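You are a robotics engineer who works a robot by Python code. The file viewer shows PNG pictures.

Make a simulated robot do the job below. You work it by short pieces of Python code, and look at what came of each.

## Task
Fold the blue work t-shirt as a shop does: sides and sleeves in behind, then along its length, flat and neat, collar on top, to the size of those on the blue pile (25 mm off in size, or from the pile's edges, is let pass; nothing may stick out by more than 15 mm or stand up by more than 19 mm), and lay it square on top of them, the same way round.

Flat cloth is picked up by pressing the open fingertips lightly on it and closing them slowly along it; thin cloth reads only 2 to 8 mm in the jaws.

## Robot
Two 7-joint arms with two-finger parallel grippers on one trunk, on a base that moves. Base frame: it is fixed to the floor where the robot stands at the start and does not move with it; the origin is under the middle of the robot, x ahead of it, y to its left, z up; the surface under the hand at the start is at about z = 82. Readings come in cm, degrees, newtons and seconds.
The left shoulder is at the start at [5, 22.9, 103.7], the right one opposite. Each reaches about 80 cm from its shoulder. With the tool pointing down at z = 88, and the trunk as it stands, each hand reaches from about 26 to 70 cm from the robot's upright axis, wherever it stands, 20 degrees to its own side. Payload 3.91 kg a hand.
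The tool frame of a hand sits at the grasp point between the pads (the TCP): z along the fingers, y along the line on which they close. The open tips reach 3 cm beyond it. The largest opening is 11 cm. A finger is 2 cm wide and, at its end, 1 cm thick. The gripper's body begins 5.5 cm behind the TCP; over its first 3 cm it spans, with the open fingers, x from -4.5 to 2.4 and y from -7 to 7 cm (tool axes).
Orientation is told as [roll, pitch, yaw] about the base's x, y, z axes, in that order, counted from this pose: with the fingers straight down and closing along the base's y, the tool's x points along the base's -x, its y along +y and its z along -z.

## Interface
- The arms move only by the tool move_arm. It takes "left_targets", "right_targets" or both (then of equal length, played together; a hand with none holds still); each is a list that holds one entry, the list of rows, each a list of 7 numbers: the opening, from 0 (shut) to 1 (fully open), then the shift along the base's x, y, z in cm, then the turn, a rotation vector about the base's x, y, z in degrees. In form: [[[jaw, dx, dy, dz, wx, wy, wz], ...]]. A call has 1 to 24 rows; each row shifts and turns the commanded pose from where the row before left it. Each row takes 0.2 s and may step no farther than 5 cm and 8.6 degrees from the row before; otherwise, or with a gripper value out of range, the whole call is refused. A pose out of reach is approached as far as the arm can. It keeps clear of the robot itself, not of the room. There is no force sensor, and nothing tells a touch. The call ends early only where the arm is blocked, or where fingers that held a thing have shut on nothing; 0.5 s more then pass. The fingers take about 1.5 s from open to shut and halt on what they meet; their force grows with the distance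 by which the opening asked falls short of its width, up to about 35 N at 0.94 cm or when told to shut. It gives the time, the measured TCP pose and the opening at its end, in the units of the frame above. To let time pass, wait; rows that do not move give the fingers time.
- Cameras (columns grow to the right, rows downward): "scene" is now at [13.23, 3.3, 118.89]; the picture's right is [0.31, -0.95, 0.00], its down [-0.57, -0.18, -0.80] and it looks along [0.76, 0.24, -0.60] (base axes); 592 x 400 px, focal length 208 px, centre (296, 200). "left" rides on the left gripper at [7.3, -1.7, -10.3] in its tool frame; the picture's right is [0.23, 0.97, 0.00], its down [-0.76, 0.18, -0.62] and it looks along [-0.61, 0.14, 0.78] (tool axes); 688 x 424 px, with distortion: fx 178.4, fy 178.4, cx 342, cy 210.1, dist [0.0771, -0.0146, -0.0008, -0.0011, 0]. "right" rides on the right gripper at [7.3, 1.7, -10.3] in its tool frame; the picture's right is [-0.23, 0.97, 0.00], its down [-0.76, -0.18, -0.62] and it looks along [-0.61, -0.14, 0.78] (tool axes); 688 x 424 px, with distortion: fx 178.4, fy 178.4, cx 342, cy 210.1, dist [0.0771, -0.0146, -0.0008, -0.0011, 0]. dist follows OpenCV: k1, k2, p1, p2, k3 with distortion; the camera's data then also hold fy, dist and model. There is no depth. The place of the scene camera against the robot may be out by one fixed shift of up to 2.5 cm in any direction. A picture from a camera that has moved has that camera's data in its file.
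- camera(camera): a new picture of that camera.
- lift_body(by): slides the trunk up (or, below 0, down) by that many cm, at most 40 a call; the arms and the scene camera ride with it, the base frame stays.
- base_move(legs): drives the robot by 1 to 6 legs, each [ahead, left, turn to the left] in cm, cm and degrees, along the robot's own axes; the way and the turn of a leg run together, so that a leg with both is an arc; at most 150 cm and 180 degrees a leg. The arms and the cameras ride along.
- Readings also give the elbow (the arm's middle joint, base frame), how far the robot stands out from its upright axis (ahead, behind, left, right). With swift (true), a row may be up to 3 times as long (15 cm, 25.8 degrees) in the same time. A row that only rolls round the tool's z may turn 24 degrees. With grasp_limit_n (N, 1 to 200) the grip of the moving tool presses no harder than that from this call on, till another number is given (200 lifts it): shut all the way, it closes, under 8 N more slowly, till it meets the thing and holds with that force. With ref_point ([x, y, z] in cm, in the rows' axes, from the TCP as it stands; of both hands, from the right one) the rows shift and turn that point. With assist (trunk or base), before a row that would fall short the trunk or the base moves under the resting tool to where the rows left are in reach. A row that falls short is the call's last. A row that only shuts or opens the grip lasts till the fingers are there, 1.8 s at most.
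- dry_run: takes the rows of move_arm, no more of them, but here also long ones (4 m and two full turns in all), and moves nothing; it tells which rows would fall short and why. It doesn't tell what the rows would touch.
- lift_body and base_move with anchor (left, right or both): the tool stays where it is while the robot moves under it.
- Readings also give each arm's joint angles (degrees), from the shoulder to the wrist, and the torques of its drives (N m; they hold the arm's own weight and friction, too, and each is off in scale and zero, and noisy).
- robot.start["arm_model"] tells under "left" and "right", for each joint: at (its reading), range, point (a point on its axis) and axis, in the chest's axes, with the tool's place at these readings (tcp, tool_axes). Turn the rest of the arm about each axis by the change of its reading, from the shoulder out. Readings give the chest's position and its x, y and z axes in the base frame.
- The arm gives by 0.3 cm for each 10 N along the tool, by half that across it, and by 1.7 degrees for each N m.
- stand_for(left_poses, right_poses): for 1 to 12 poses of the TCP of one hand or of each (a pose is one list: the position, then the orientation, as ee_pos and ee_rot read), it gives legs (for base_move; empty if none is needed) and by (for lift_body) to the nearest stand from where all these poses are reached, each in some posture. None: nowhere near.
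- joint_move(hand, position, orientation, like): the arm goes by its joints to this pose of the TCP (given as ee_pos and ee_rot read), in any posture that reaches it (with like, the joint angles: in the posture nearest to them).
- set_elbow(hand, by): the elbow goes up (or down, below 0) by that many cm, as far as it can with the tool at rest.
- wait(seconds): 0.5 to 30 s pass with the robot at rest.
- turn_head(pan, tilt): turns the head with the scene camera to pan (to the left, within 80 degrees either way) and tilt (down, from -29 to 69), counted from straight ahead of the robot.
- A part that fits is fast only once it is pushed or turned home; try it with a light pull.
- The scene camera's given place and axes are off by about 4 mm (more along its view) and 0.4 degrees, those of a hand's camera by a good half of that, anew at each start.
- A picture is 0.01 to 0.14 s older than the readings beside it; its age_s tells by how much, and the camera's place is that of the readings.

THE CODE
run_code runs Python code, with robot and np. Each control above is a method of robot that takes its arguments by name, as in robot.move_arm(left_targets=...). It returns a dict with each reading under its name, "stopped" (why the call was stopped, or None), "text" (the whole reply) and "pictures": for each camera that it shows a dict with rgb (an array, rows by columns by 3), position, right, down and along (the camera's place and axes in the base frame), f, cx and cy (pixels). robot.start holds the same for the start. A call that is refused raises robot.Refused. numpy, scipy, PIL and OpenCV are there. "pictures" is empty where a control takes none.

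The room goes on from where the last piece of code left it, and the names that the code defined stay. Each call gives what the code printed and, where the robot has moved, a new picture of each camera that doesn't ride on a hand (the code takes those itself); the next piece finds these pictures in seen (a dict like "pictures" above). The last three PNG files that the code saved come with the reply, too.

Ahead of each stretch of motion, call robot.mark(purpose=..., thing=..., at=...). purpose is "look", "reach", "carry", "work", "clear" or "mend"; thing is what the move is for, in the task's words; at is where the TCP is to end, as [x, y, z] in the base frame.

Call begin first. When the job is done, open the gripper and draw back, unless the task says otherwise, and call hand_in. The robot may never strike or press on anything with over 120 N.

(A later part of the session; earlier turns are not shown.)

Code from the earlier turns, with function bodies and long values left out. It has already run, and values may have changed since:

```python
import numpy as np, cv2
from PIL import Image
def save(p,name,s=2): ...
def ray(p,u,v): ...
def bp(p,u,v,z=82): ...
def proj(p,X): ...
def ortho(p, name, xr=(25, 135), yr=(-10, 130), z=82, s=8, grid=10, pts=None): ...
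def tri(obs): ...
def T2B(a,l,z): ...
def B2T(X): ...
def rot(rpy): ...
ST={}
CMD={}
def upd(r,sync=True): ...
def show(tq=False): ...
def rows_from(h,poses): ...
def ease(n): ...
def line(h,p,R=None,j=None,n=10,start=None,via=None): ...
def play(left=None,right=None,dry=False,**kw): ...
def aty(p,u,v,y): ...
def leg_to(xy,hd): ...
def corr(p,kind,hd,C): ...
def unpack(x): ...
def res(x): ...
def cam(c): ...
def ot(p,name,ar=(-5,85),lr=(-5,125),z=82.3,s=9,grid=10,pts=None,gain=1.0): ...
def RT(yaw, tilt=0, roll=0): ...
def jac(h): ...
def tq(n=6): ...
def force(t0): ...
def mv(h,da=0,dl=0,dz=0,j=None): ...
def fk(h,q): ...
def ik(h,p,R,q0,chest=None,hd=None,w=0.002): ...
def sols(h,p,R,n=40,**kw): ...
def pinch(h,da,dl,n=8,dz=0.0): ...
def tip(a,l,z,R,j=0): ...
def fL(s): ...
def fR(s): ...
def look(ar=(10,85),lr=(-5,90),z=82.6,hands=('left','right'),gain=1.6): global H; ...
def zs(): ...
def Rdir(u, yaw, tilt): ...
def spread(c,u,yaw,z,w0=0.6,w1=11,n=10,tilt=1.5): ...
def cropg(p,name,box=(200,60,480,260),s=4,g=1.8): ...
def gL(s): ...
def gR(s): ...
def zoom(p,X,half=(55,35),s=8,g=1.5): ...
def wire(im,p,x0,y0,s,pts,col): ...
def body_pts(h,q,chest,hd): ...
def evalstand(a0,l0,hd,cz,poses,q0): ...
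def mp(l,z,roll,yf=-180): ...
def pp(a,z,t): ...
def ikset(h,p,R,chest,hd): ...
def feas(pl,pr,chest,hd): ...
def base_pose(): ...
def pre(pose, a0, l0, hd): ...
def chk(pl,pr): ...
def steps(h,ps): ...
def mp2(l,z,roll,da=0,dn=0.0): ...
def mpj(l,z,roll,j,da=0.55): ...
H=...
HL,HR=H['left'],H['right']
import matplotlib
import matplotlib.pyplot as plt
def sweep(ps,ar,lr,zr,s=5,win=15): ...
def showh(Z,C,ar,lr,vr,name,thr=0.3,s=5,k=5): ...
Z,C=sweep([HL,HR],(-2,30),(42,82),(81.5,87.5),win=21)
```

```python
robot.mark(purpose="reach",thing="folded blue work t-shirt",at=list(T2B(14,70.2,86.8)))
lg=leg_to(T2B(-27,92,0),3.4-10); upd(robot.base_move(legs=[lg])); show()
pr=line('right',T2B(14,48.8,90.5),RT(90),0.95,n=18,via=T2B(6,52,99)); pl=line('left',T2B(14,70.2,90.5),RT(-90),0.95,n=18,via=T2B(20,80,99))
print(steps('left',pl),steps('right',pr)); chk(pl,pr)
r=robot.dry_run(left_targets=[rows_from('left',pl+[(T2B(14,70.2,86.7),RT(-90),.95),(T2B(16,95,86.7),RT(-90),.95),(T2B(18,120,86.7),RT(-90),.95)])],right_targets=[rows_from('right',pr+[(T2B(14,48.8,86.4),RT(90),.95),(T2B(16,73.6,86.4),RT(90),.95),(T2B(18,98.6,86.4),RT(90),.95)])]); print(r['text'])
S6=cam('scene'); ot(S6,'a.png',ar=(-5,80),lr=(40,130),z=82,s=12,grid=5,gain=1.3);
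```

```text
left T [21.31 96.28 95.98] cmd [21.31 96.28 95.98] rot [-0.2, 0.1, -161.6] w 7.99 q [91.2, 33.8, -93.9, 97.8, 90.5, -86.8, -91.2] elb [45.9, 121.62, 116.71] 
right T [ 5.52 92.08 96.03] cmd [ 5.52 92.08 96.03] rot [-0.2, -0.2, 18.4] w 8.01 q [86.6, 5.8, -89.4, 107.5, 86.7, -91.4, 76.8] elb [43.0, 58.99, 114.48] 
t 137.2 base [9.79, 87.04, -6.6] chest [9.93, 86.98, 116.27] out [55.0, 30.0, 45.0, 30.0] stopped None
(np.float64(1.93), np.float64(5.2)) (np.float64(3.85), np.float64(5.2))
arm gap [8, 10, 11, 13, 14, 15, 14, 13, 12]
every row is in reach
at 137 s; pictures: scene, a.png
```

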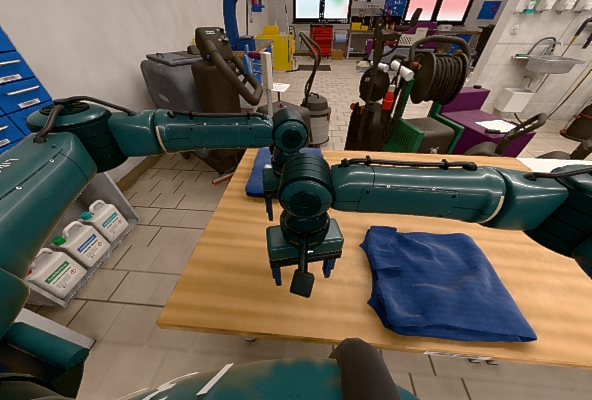

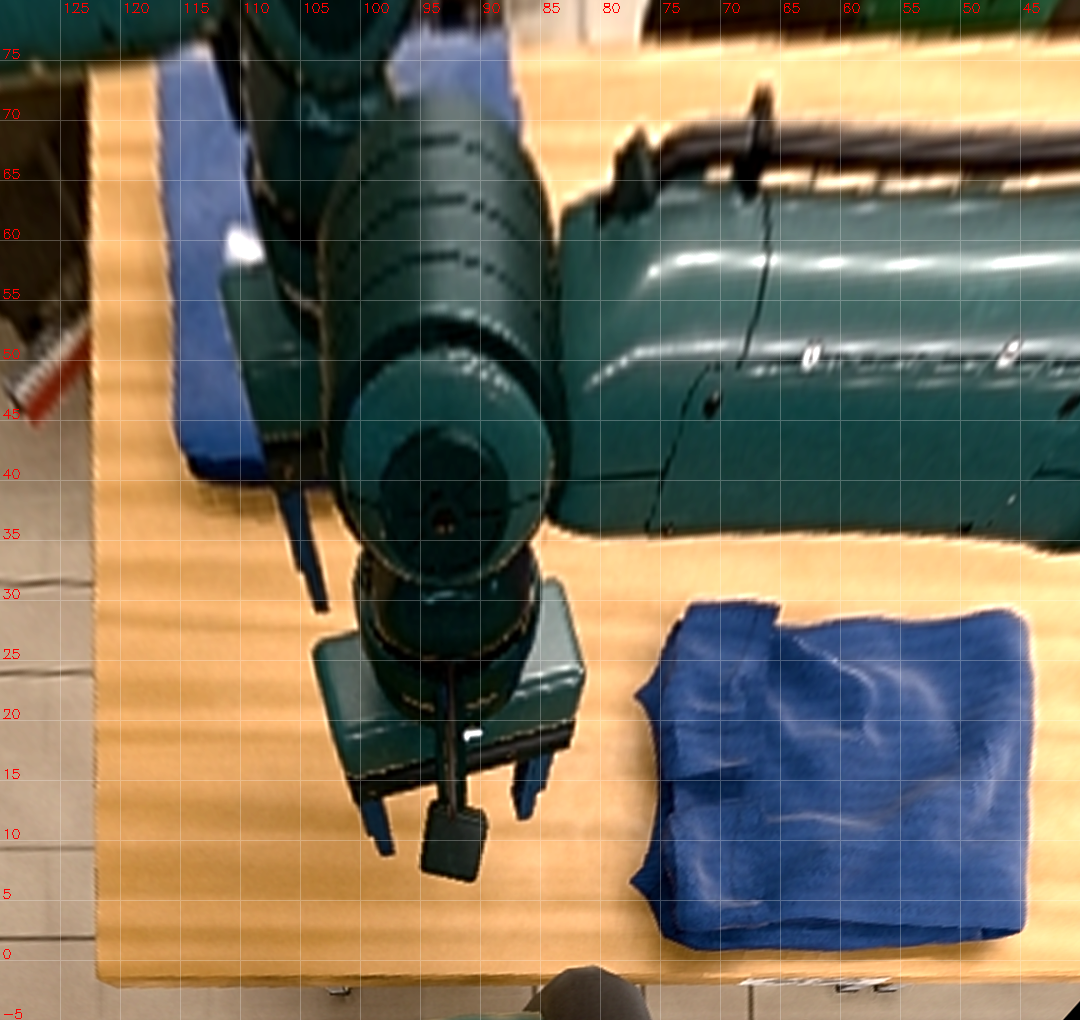

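```python
robot.mark(purpose="reach",thing="folded blue work t-shirt",at=list(T2B(14,70.2,86.8)))
pl2=pl+[(T2B(14,70.2,z),RT(-90),.95) for z in(89,88,87.4)]; pr2=pr+[(T2B(14,48.9,z),RT(90),.95) for z in(88.8,87.7,87.0)]
play(pl2,pr2); print(zs())
for i in range(3):
    e={h:ST[h+'_ee_pos'][2]-CMD[h][0][2] for h in('left','right')}
    if min(e.values())>0.2: break
    d={h:(0 if e[h]>0.2 else -(0.45 if e[h]<0.06 else 0.3-e[h])) for h in e}
    play([mv('left',dz=d['left'])],[mv('right',dz=d['right'])]); print(zs())
H={c:cam(c) for c in('scene','left','right')}; save(H['left'],'left.png'); save(H['right'],'right.png'); show()
```

```text
[(87.44, 87.4), (87.05, 87.0)]
[(87.08, 86.95), (86.64, 86.55)]
[(86.92, 86.78), (86.53, 86.34)]
[(86.85, 86.62), (86.41, 86.23)]
left T [14.   70.24 86.85] cmd [14.   70.2  86.62] rot [-0.1, 0.1, -86.7] w 10.42 q [80.8, -14.2, -99.0, 58.7, 85.9, -79.8, -6.2] elb [45.4, 96.41, 111.31] 
right T [14.07 49.   86.41] cmd [14.   48.9  86.23] rot [0.0, 0.0, 93.2] w 10.46 q [76.9, 59.9, -91.8, 90.2, 83.3, -77.0, -68.5] elb [26.09, 36.12, 112.41] 
t 143.4 base [9.78, 87.07, -6.5] chest [9.88, 87.03, 116.36] out [54.0, 30.0, 30.0, 55.0] stopped None
at 143 s; pictures: scene, left.png, right.png
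```

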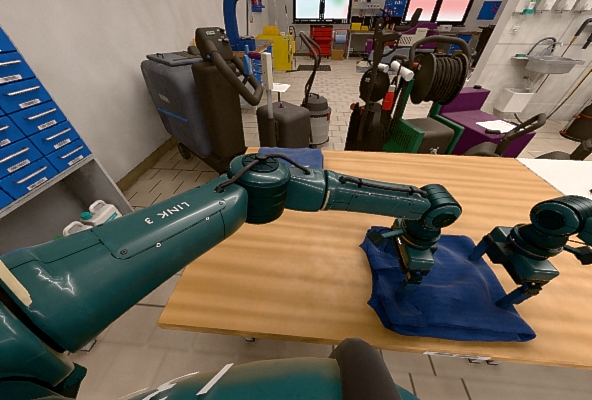

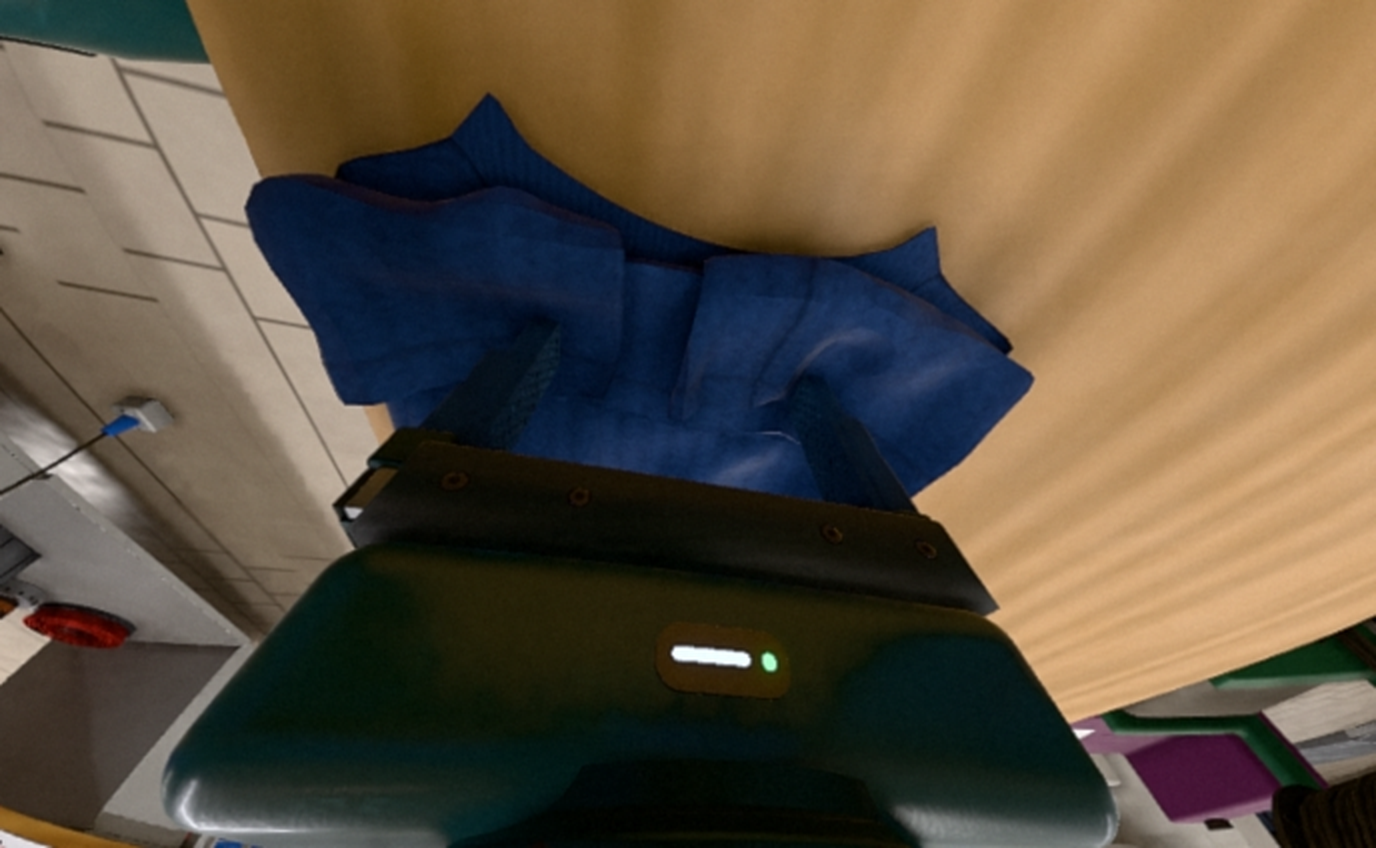

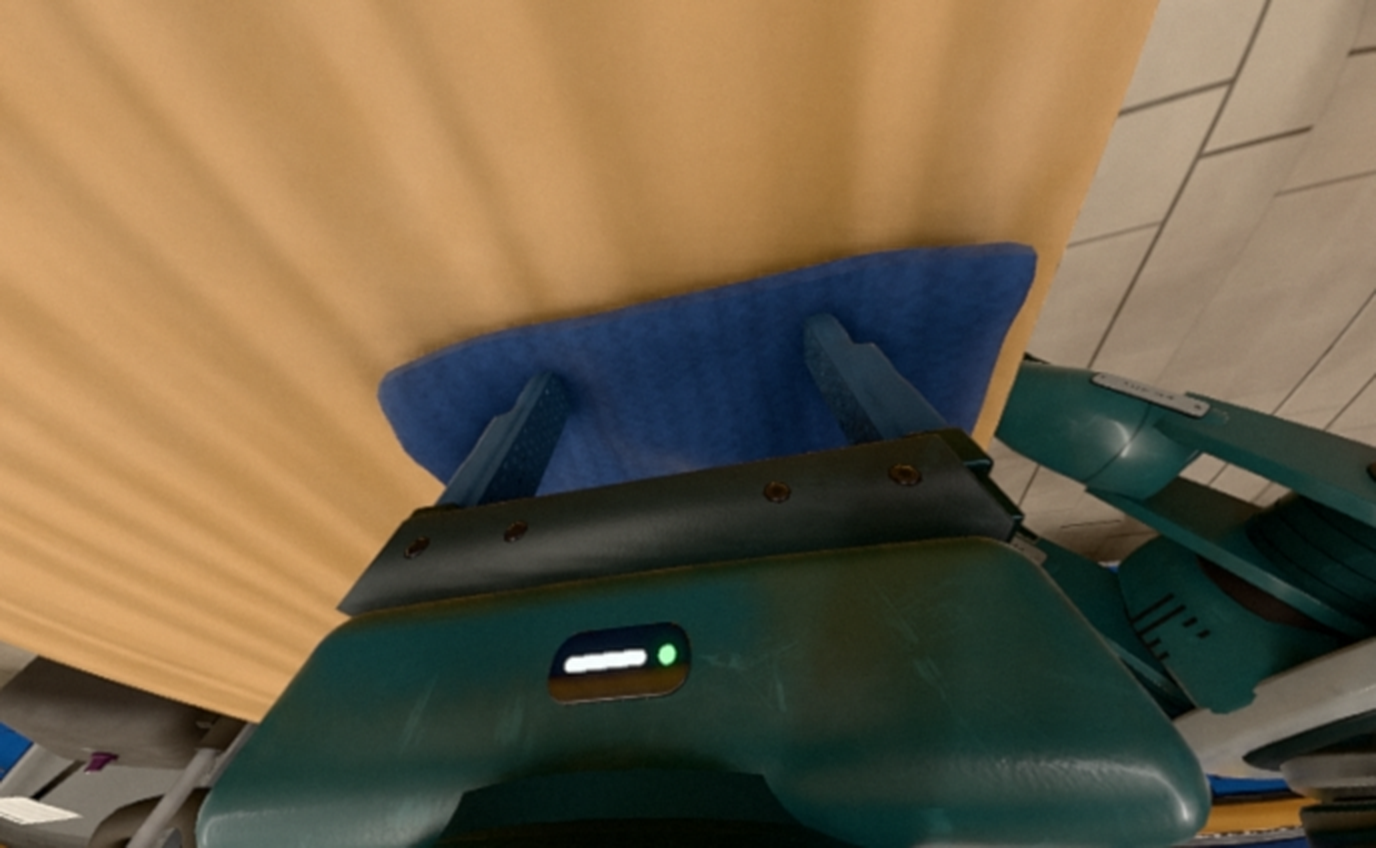

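```python
print(zs())
robot.mark(purpose="carry",thing="folded blue work t-shirt",at=list(T2B(18,120,86.6)))
pl=line('left',T2B(18,113,86.6),RT(-90),n=22); pr=line('right',T2B(18,91.7,86.2),RT(90),n=22)
play(pl,pr); print(zs())
H={c:cam(c) for c in('scene','left','right')}; save(H['left'],'left.png')
ot(H['left'],'b.png',ar=(0,40),lr=(100,130),z=82.1,s=24,grid=5,gain=1.5)
ot(H['scene'],'a.png',ar=(-5,80),lr=(70,130),z=82,s=12,grid=5,gain=1.3);
```

```text
[(86.85, 86.62), (86.41, 86.23)]
[(86.81, 86.6), (86.33, 86.2)]
at 148 s; pictures: scene, left.png, b.png, a.png
```

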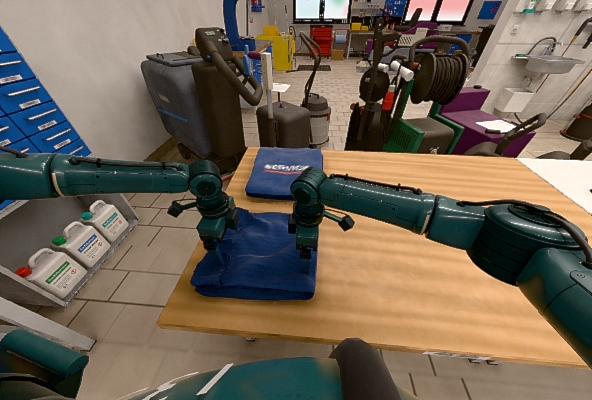

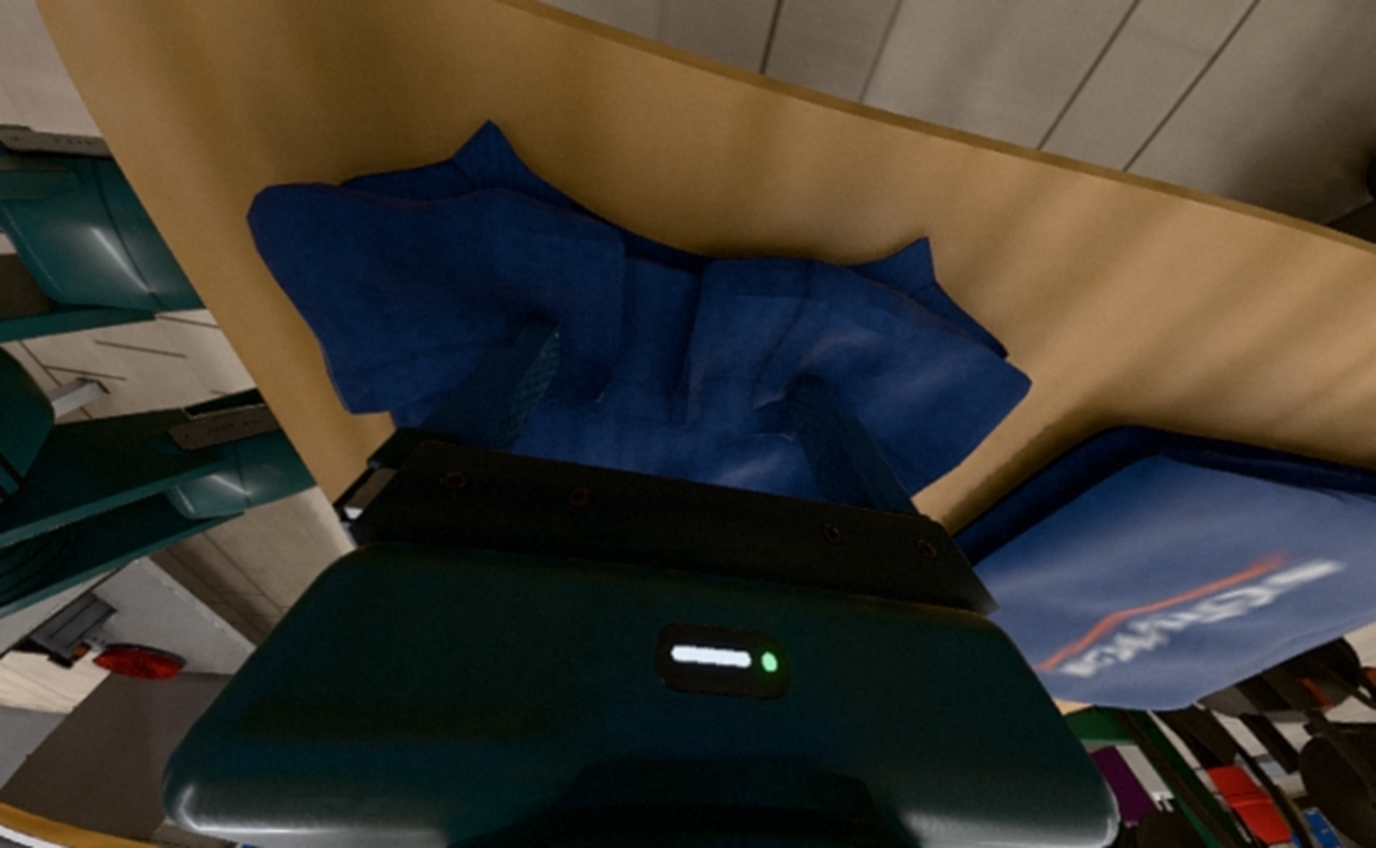

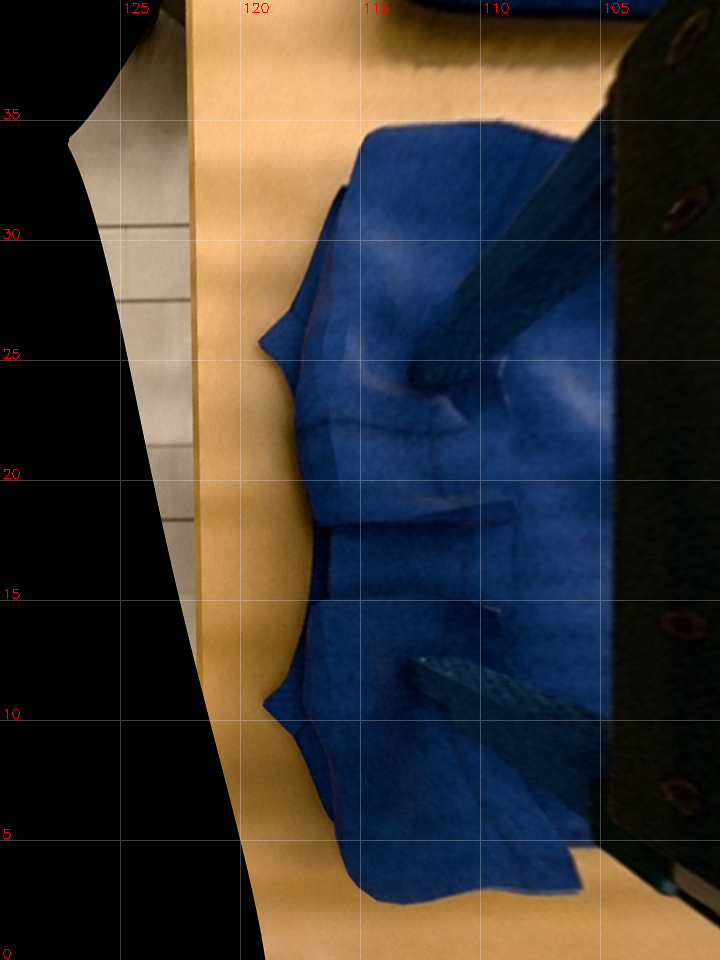

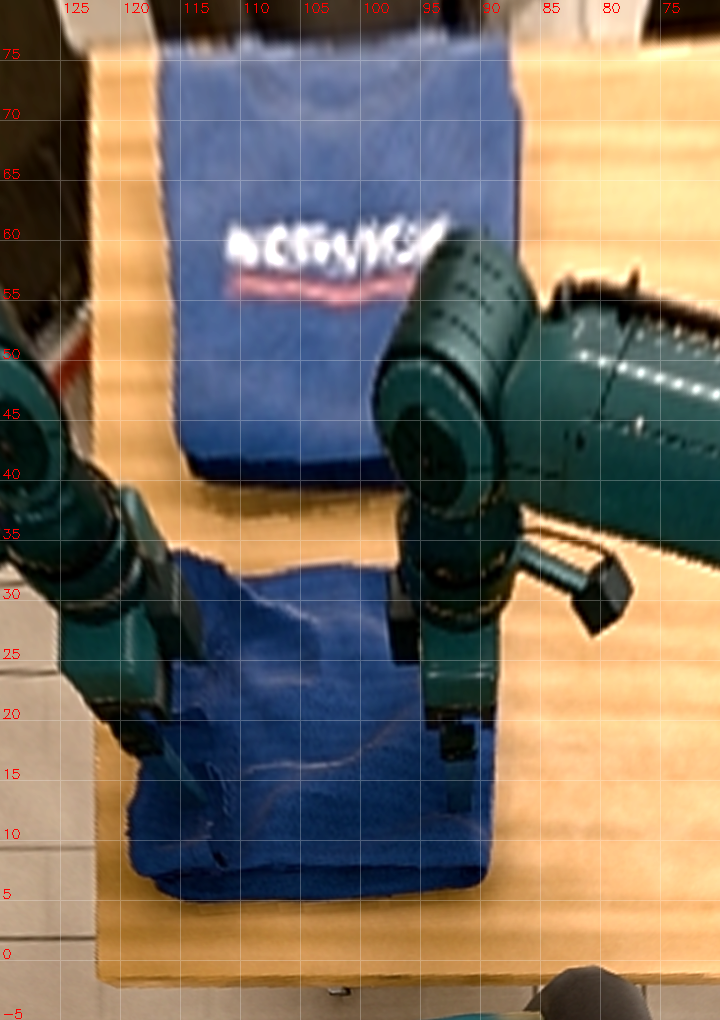

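```python
pl=line('left',T2B(18,120.5,86.6),RT(-90),n=7); pr=line('right',T2B(18,99.2,86.15),RT(90),n=7)
play(pl,pr); print(zs())
robot.mark(purpose="clear",thing="folded blue work t-shirt",at=list(T2B(18,122,102)))
pl=line('left',T2B(17,122,102),RT(-90),0.75,n=8,via=T2B(18,120.5,96)); pr=line('right',T2B(17,98,102),RT(90),0.75,n=8,via=T2B(18,99.2,96))
pl[:3]=[(p,R,.95) for p,R,j in pl[:3]]; pr[:3]=[(p,R,.95) for p,R,j in pr[:3]]
if 'every row' in play(pl,pr,dry=True)['text']: play(pl,pr)
show()
H={c:cam(c) for c in('scene','left','right')}; save(H['left'],'left.png'); save(H['right'],'right.png')
Z,C=sweep([H['left'],H['right']],(0,36),(92,130),(80,87.5),win=21); showh(Z,C,(0,36),(92,130),(81.5,87),'h.png')
```

```text
[(86.83, 86.6), (86.31, 86.15)]
every row is in reach
left T [ 17.02 122.05 102.03] cmd [ 17. 122. 102.] rot [-0.1, -0.2, -86.6] w 8.41 q [105.5, 78.8, -98.0, 114.3, 95.9, -95.3, -44.7] elb [28.49, 138.22, 118.12] 
right T [ 16.97  98.01 102.05] cmd [ 17.  98. 102.] rot [-0.1, -0.1, 93.3] w 8.14 q [90.8, -10.2, -81.5, 70.1, 87.8, -98.0, -19.6] elb [43.09, 67.69, 116.9] 
t 155.6 base [9.79, 87.07, -6.5] chest [9.94, 87.0, 116.19] out [48.0, 30.0, 59.0, 30.0] stopped None
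at 156 s; pictures: scene, left.png, right.png, h.png
```

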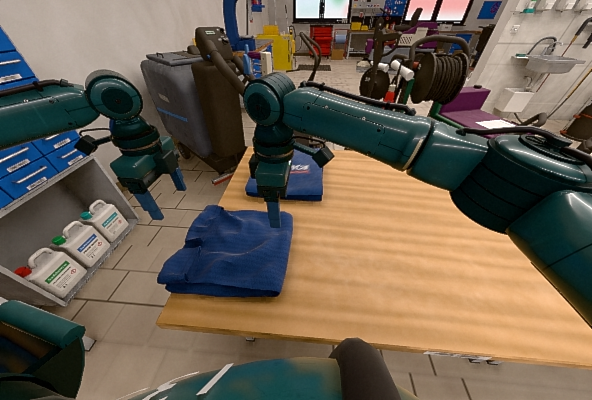

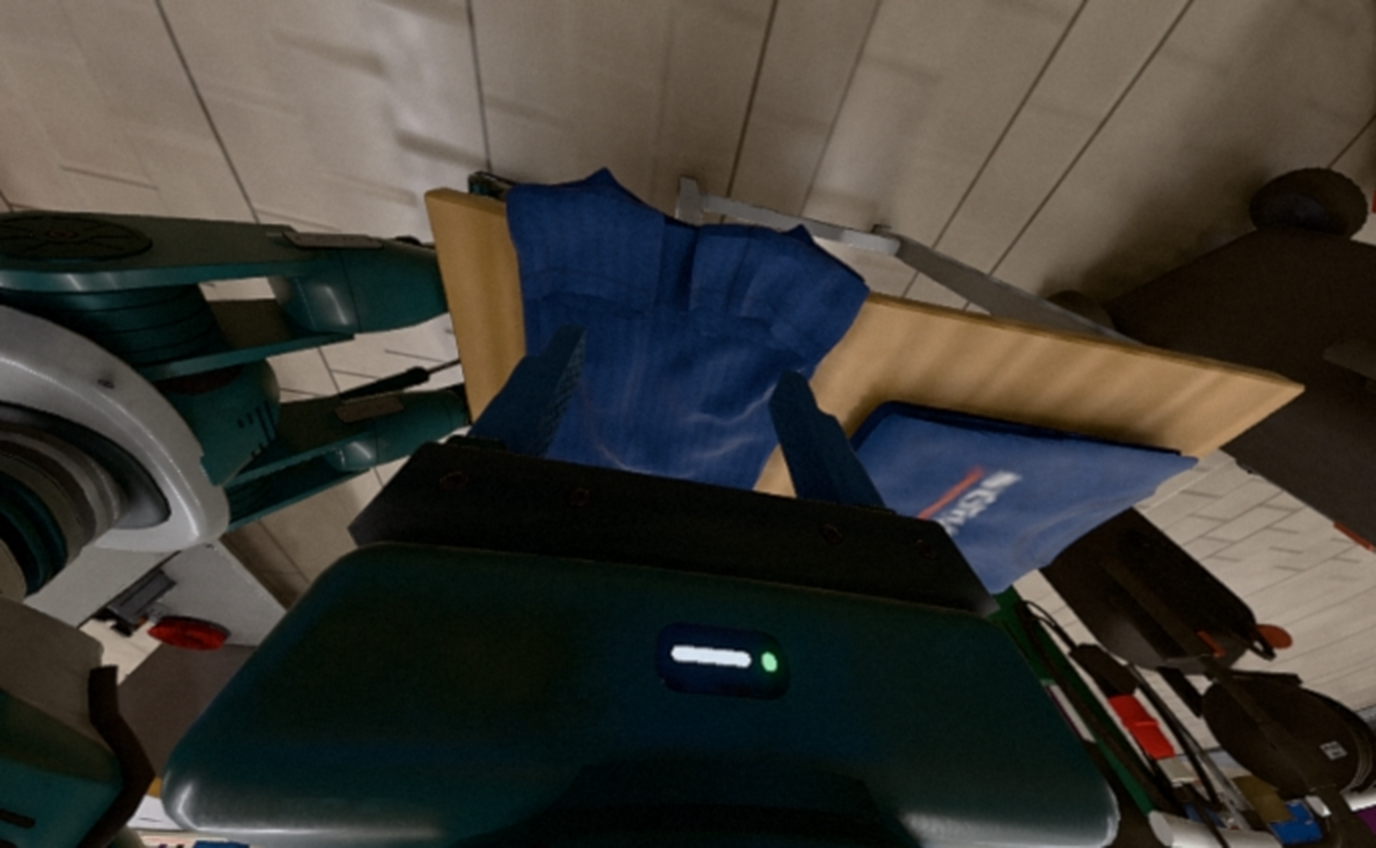

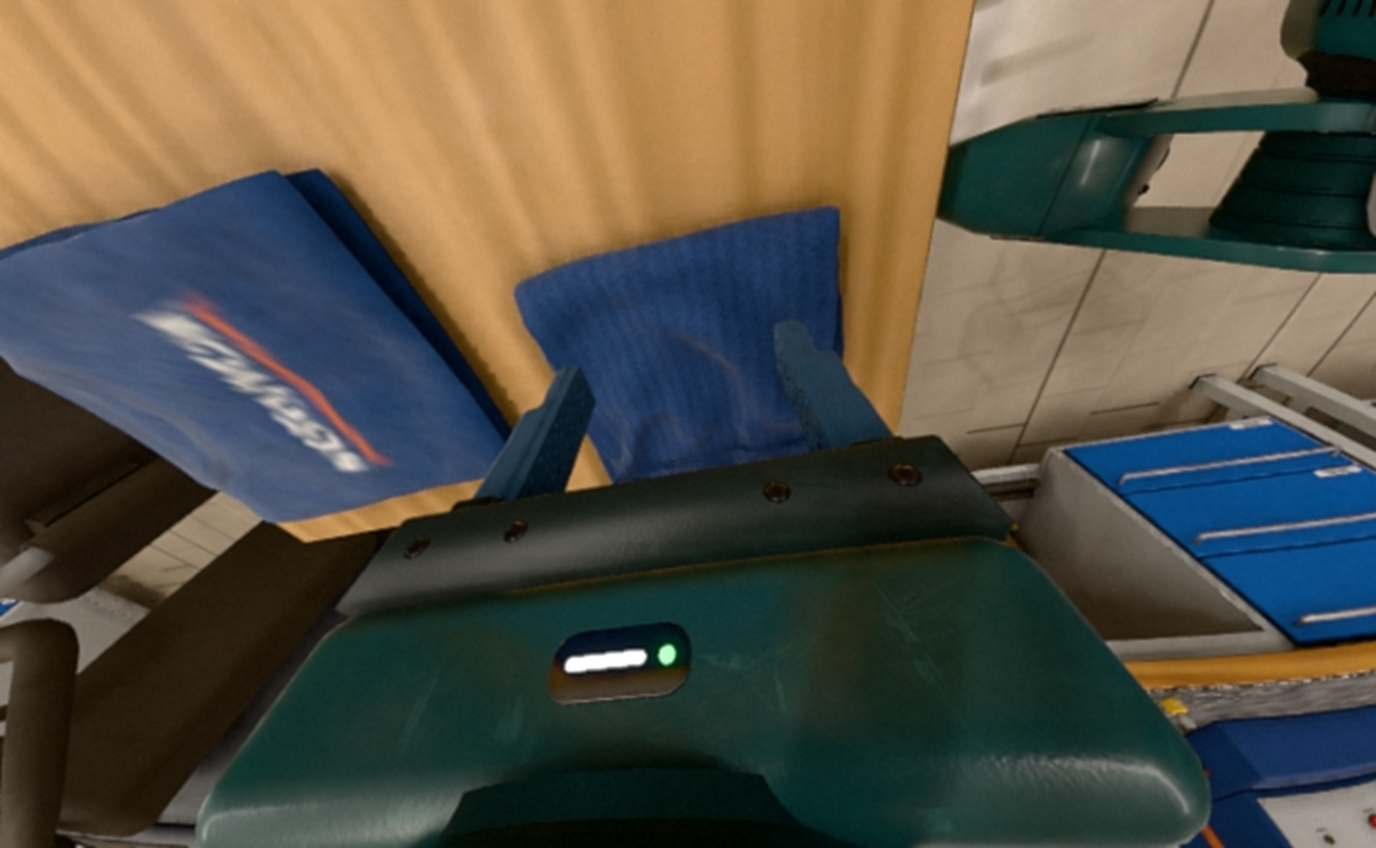

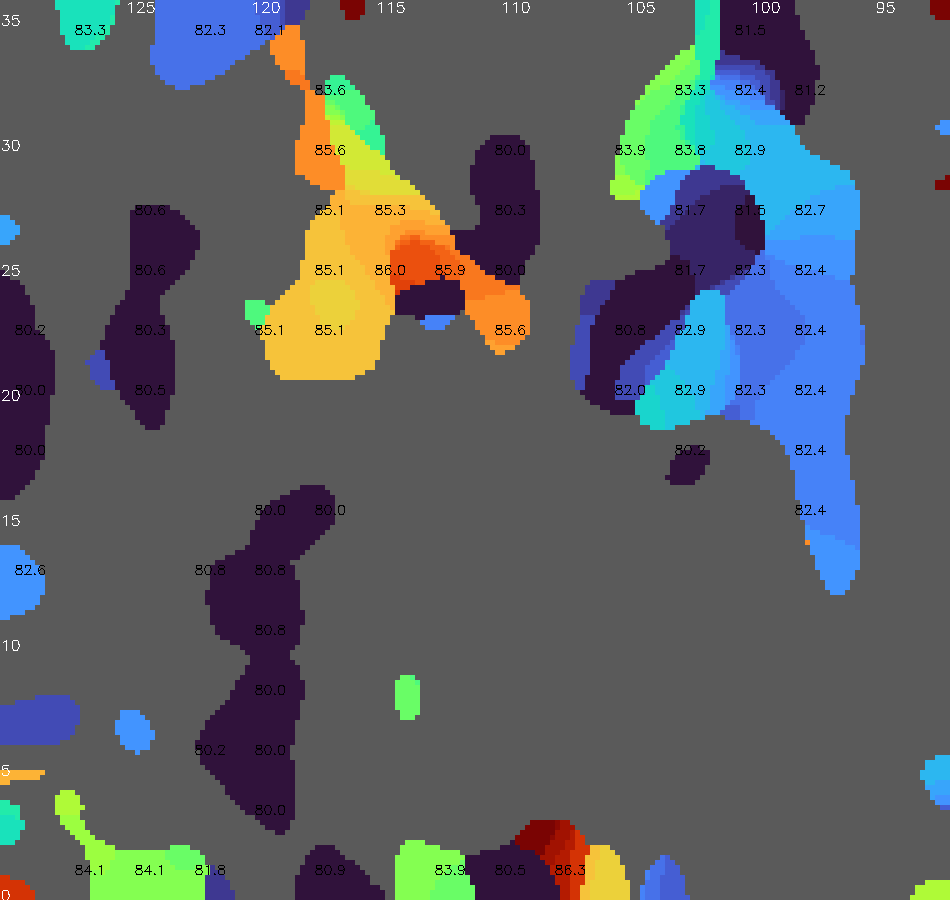

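```python
HL,HR,HS=H['left'],H['right'],H['scene']; V7=dict(H)
print('leg feet',[B2T(bp(HL,u/2,v/2,0)).round(0) for u,v in[(688,180),(885,228)]])
print('ladder',[B2T(bp(HR,u/2,v/2,0)).round(0) for u,v in[(1195,382),(1250,372)]],B2T(bp(HS,90,347,0)).round(0))
print('cabinet',[B2T(bp(HS,u,v,0)).round(0) for u,v in[(66,306),(138,224)]],'scrubber',[B2T(bp(HS,u,v,0)).round(0) for u,v in[(186,160),(214,183)]])
ot(HR,'a.png',ar=(30,80),lr=(80,125),z=85.5,s=16,grid=5,gain=1.4); ot(HL,'b.png',ar=(30,80),lr=(80,125),z=85.5,s=16,grid=5,gain=1.8)
Z,C=sweep([HL,HR],(34,76),(82,120),(81,88),win=21); showh(Z,C,(34,76),(82,120),(81.5,87),'h.png',k=4)
```

```text
leg feet [array([ 19., 120.,   0.]), array([ 74., 120.,   0.])]
ladder [array([-135.,  200.,    0.]), array([-149.,  199.,    0.])] [  6. 201.   0.]
cabinet [array([ 24., 231.,   0.]), array([ 89., 231.,   0.])] scrubber [array([189., 239.,   0.]), array([149., 190.,   0.])]
at 156 s; pictures: a.png, b.png, h.png
```

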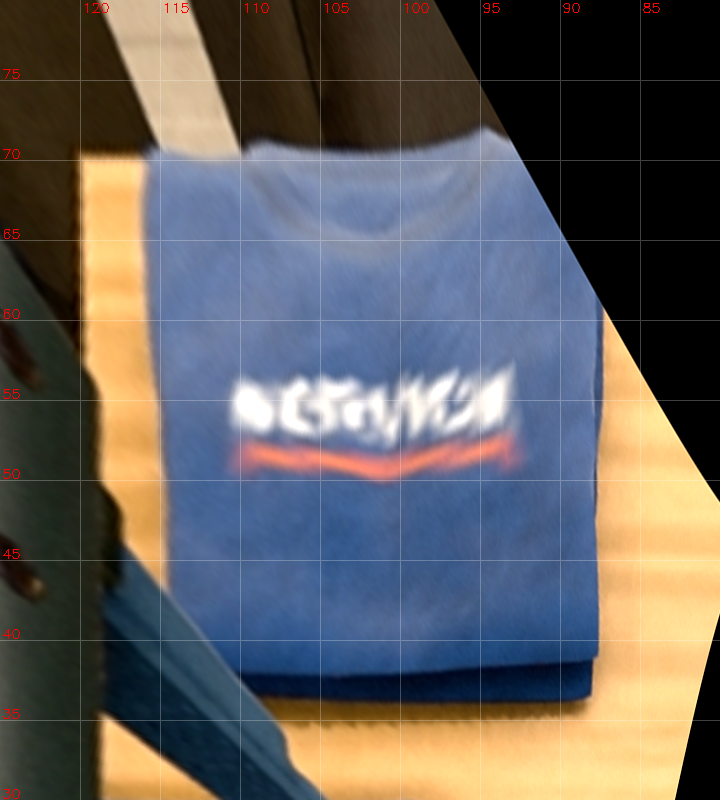

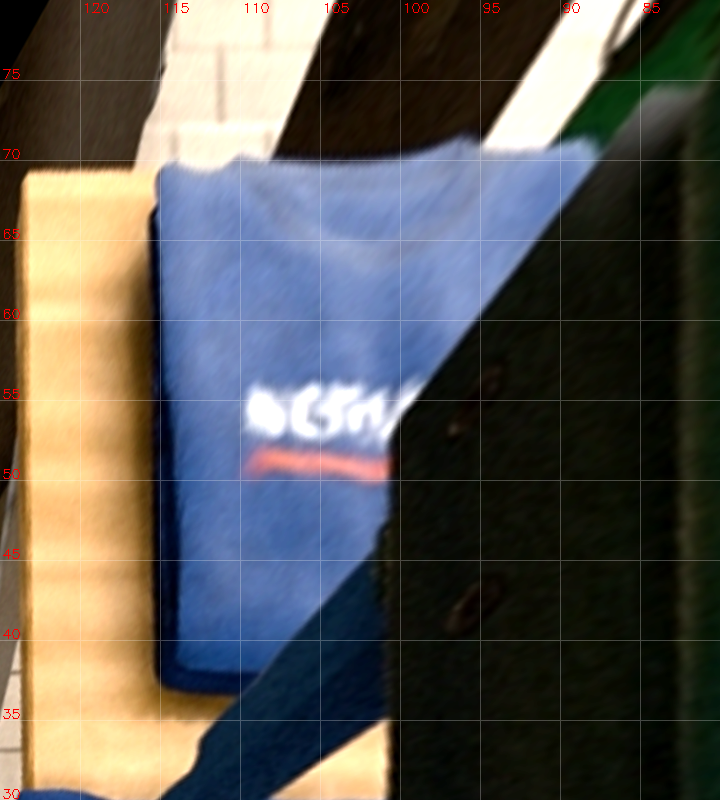

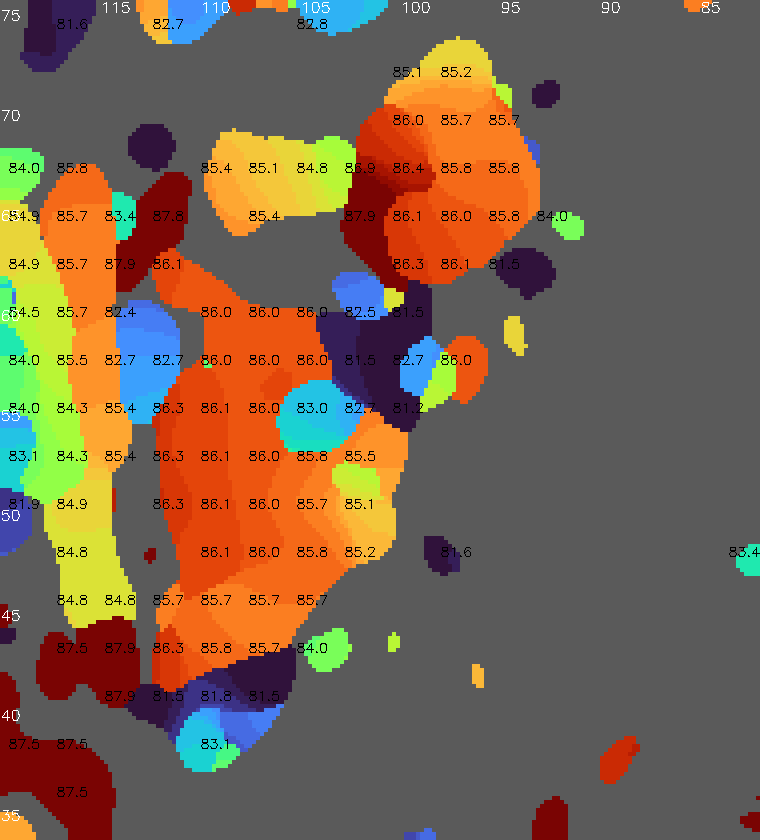

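```python
robot.mark(purpose="look",thing="passage at the table's left end",at=list(CMD['left'][0]))
upd(robot.turn_head(pan=78,tilt=22),sync=False); S8=cam('scene'); save(S8,'scene.png',2)
```

```text
at 157 s; pictures: scene, scene.png
```

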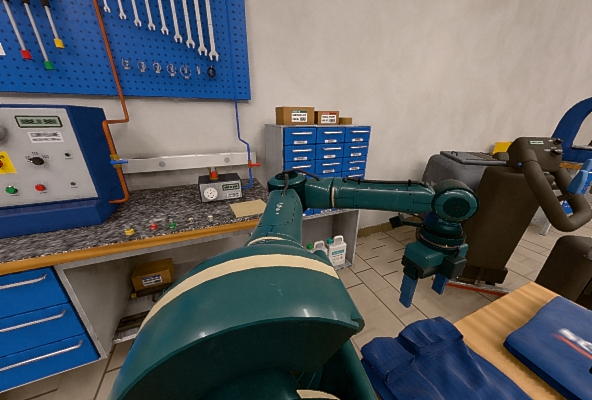

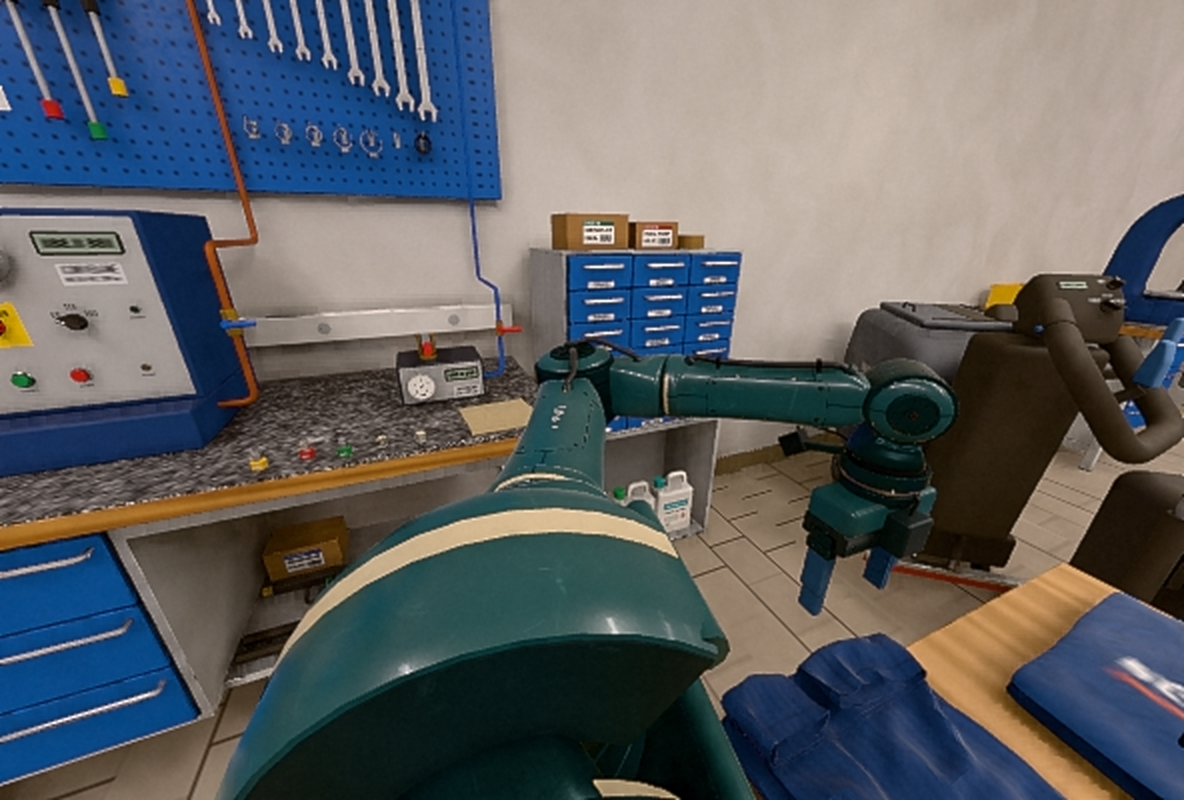

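```python
for z in(80,85,90): print(z,[B2T(bp(S8,u/2,v/2,z)).round(0) for u,v in[(10,528),(300,478),(515,440)]])
print('floor',[B2T(bp(S8,u/2,v/2,0)).round(0) for u,v in[(205,718),(702,532),(895,568),(1010,588)]])
def CL(h,a,l,z,tilt=90,toe=0,j=0.0):  # robot faces -l; tilt from straight down toward -l
    s=1 if h=='left' else -1
    R=rot([0,0,3.4-90])*rot([0,0,-s*toe])*rot([0,-tilt,0])*rot([0,0,-s*90]); return tip(a,l,z,R,j)
for a0,l0,cz in[(20,166,116),(20,166,124),(20,168,120)]:
    for l in(129,122.4):
        o=[]
        for h,a in(('left',27.7),('right',8.7)):
            p,R,_=CL(h,a,l,82)
            q,e,el=ik(h,p,R,np.array([40,60,-70,110,60,-60,-60 if h=='left' else -60.]),chest=T2B(a0,l0,cz),hd=-86.6); o+= [q.round(0),round(e,1),B2T(el).round(0)]
        print(a0,l0,cz,l,*o)
```

```text
80 [array([-100.,  206.,   80.]), array([-51., 206.,  80.]), array([ -0., 207.,  80.])]
85 [array([-92., 197.,  85.]), array([-48., 197.,  85.]), array([ -2., 197.,  85.])]
90 [array([-85., 187.,  90.]), array([-46., 187.,  90.]), array([ -4., 187.,  90.])]
floor [array([-95., 219.,   0.]), array([ 92., 233.,   0.]), array([155., 182.,   0.]), array([188., 157.,   0.])]
20 166 116 129 [  26.   29. -101.  109.  -68.  -95.   13.] 0.0 [ 56. 149.  91.] [  25.   36. -100.  112.  -70.  -93.   16.] 0.0 [-20. 150.  92.]
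20 166 116 122.4 [ 31.  29. -96. 104. -61. -88.  16.] 0.0 [ 56. 147.  92.] [ 30.  35. -94. 107. -63. -85.  18.] 0.0 [-19. 148.  93.]
20 166 124 129 [  28.   23. -110.   91.  -64.  -97.   28.] 0.0 [ 53. 148.  98.] [  27.   29. -108.   94.  -67.  -96.   30.] 0.0 [-16. 149.  99.]
20 166 124 122.4 [  33.   22. -106.   85.  -60.  -90.   31.] 0.0 [ 53. 146.  99.] [  32.   28. -105.   88.  -62.  -88.   33.] 0.0 [-16. 146. 100.]
20 168 120 129 [  29.   26. -104.   99.  -65.  -94.   21.] 0.0 [ 55. 150.  95.] [  28.   33. -103.  102.  -67.  -92.   24.] 0.0 [-18. 151.  96.]
20 168 120 122.4 [  34.   25. -100.   93.  -60.  -86.   24.] 0.0 [ 54. 147.  96.] [ 32.  31. -98.  96. -62. -84.  26.] 0.0 [-17. 148.  97.]
at 157 s; pictures: none, as the robot has not moved
```

```python
def legs_to(wps):
    x,y,h=ST['robot x, y, heading']; out=[]
    for a,l,hd in wps:
        xy=T2B(a,l,0)[:2]; d=xy-[x,y]; dh=(hd+3.4-h+180)%360-180; m=np.radians(h+dh/2); c,s=np.cos(m),np.sin(m)
        k=1 if abs(dh)<1e-3 else np.radians(dh)/2/np.sin(np.radians(dh)/2)
        out.append([float(k*(c*d[0]+s*d[1])),float(k*(-s*d[0]+c*d[1])),float(dh)]); x,y=xy; h=hd+3.4
    return out
robot.mark(purpose="reach",thing="collar end of the folded blue work t-shirt",at=list(T2B(27.7,125.5,82.5)))
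upd(robot.turn_head(pan=12,tilt=44),sync=False)
lg=legs_to([(-19,149,-50),(20.5,165.5,-90)]); print(lg)
upd(robot.base_move(legs=lg)); show(); print(B2T(ST['robot x, y, heading']))
H={c:cam(c) for c in('scene','left','right')}; save(H['scene'],'scene.png',2); save(H['right'],'right.png')
ot(H['scene'],'a.png',ar=(-5,80),lr=(75,135),z=82,s=12,grid=5,gain=1.3);
```

```text
[[-21.854087723190222, 54.50800151097706, -40.099999999999994], [-2.036232850159359, 43.642082935588874, -40.0]]
left T [ 58.87 128.4  102.02] cmd [ 58.87 128.4  102.02] rot [-0.1, -0.1, -166.9] w 8.41 q [105.4, 78.8, -98.0, 114.3, 95.9, -95.3, -44.7] elb [107.79, 154.69, 117.99] 
right T [ 35.23 124.38 102.01] cmd [ 35.23 124.38 102.01] rot [-0.1, -0.1, 13.0] w 8.14 q [90.7, -10.3, -81.6, 70.0, 87.8, -98.0, -19.7] elb [40.78, 128.5, 116.91] 
t 168.5 base [54.52, 164.64, -86.8] chest [54.18, 164.45, 116.19] out [48.0, 30.0, 59.0, 30.0] stopped None
[ 22.15247244 166.81984883 -86.8       ]
at 168 s; pictures: scene, scene.png, right.png, a.png
```

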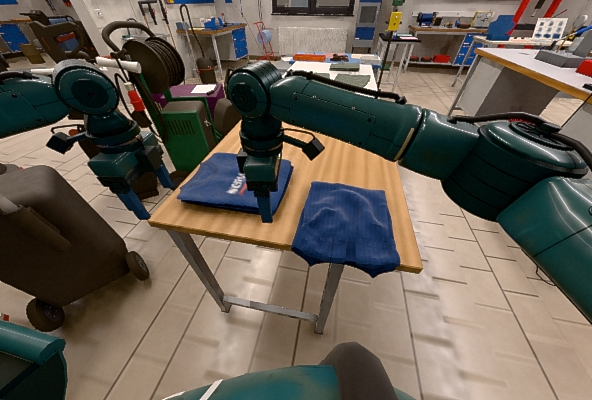

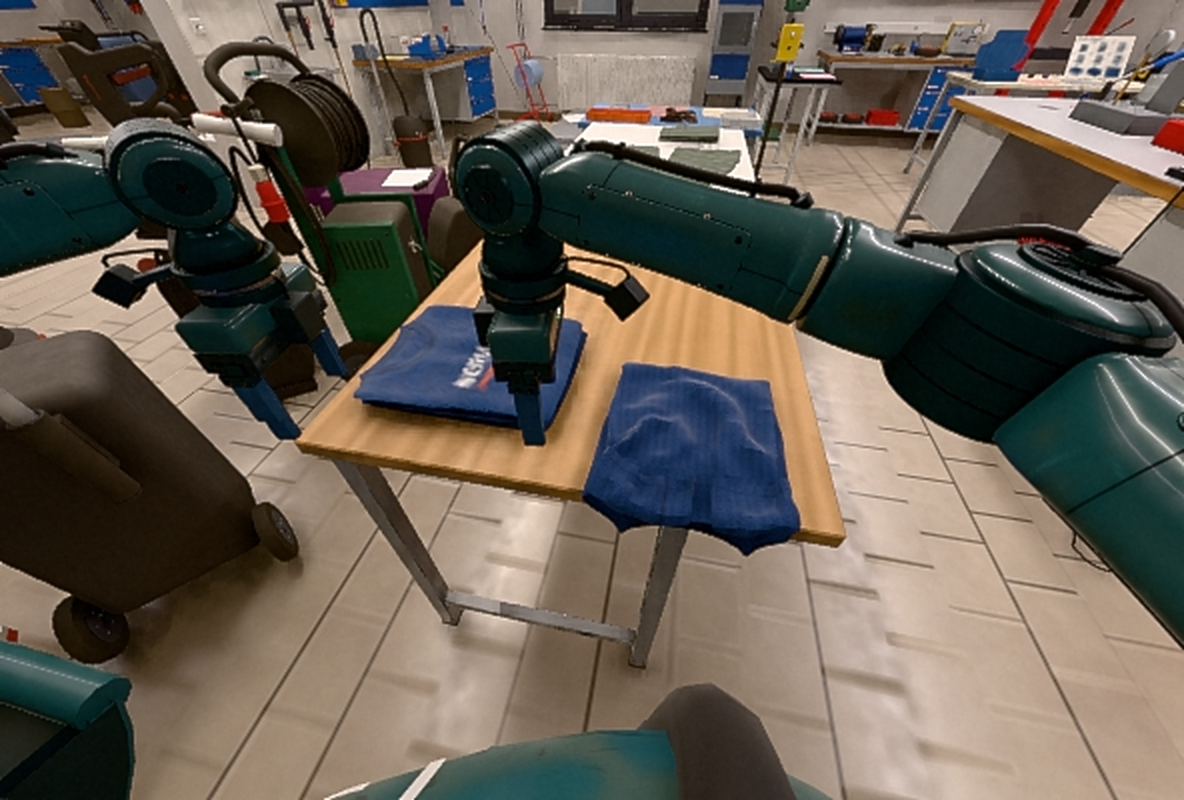

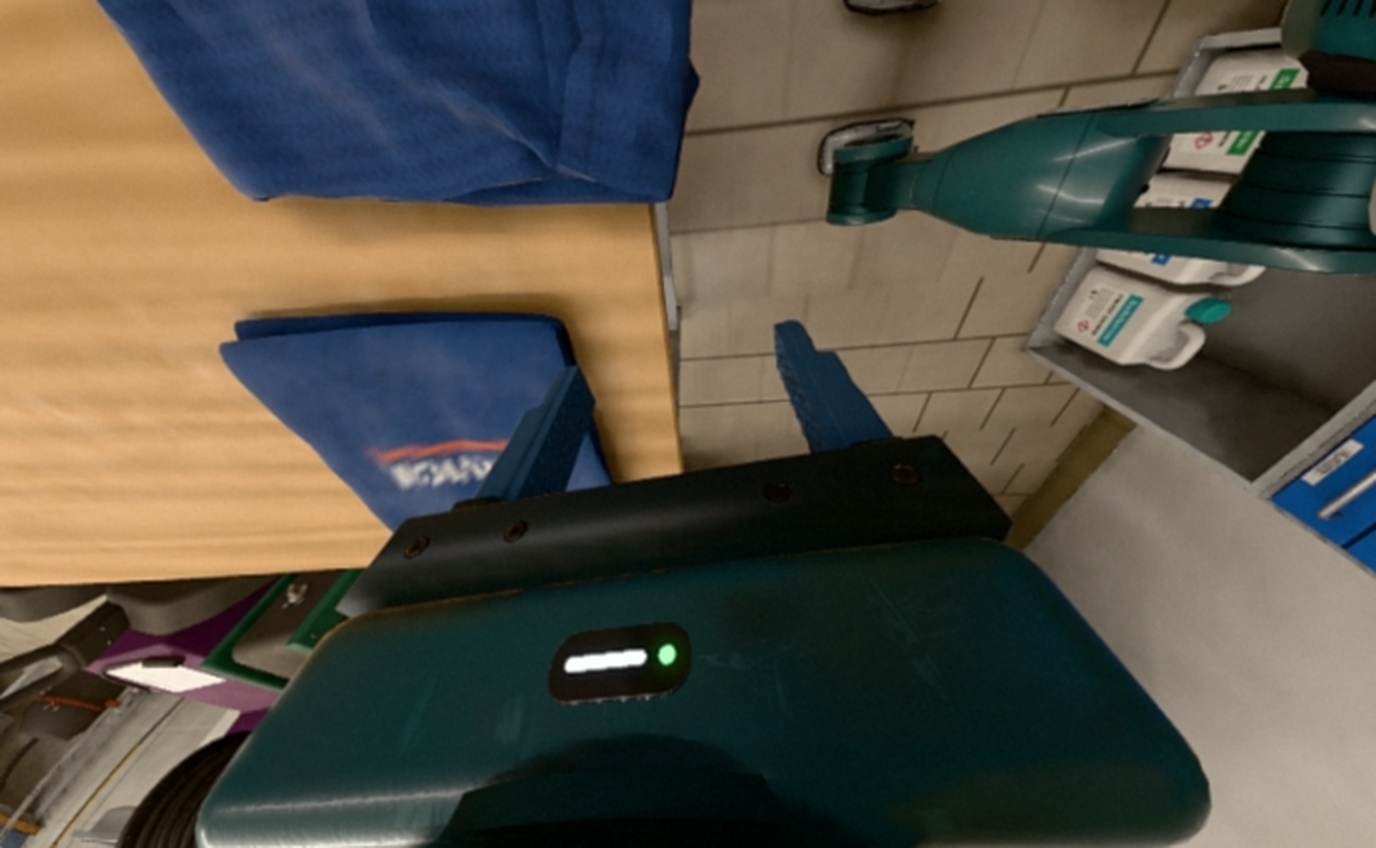

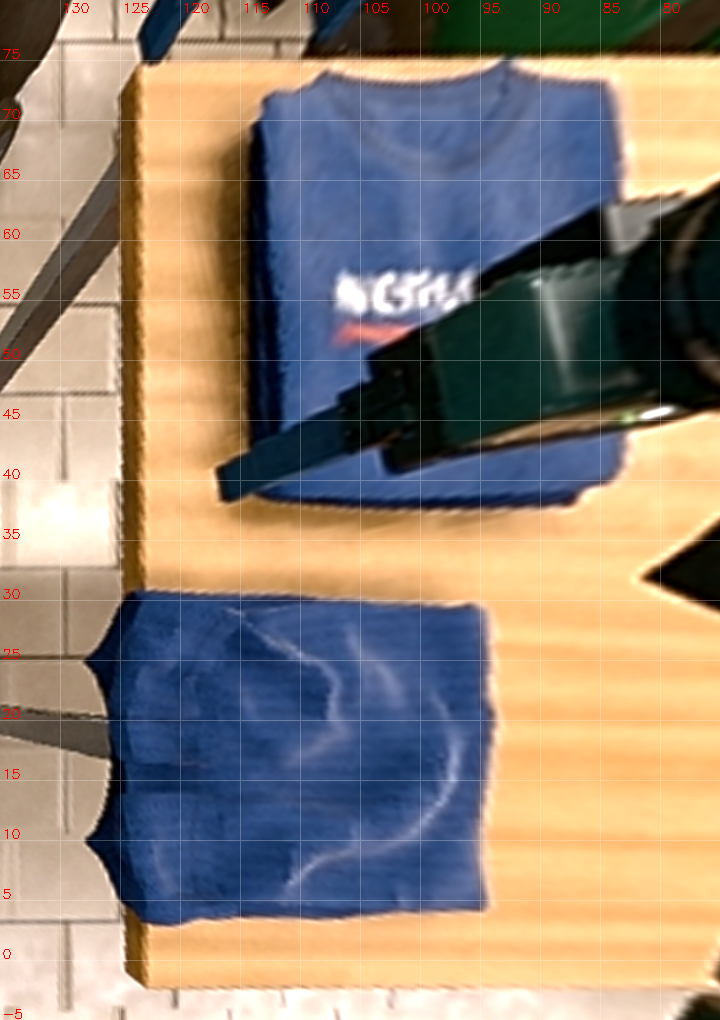

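```python
V9=dict(H)
ot(H['right'],'a.png',ar=(10,80),lr=(80,135),z=82.1,s=14,grid=5,gain=1.3); ot(H['left'],'b.png',ar=(10,80),lr=(80,135),z=82.1,s=14,grid=5,gain=1.3); save(H['left'],'left.png')
```

```text
at 168 s; pictures: a.png, b.png, left.png
```

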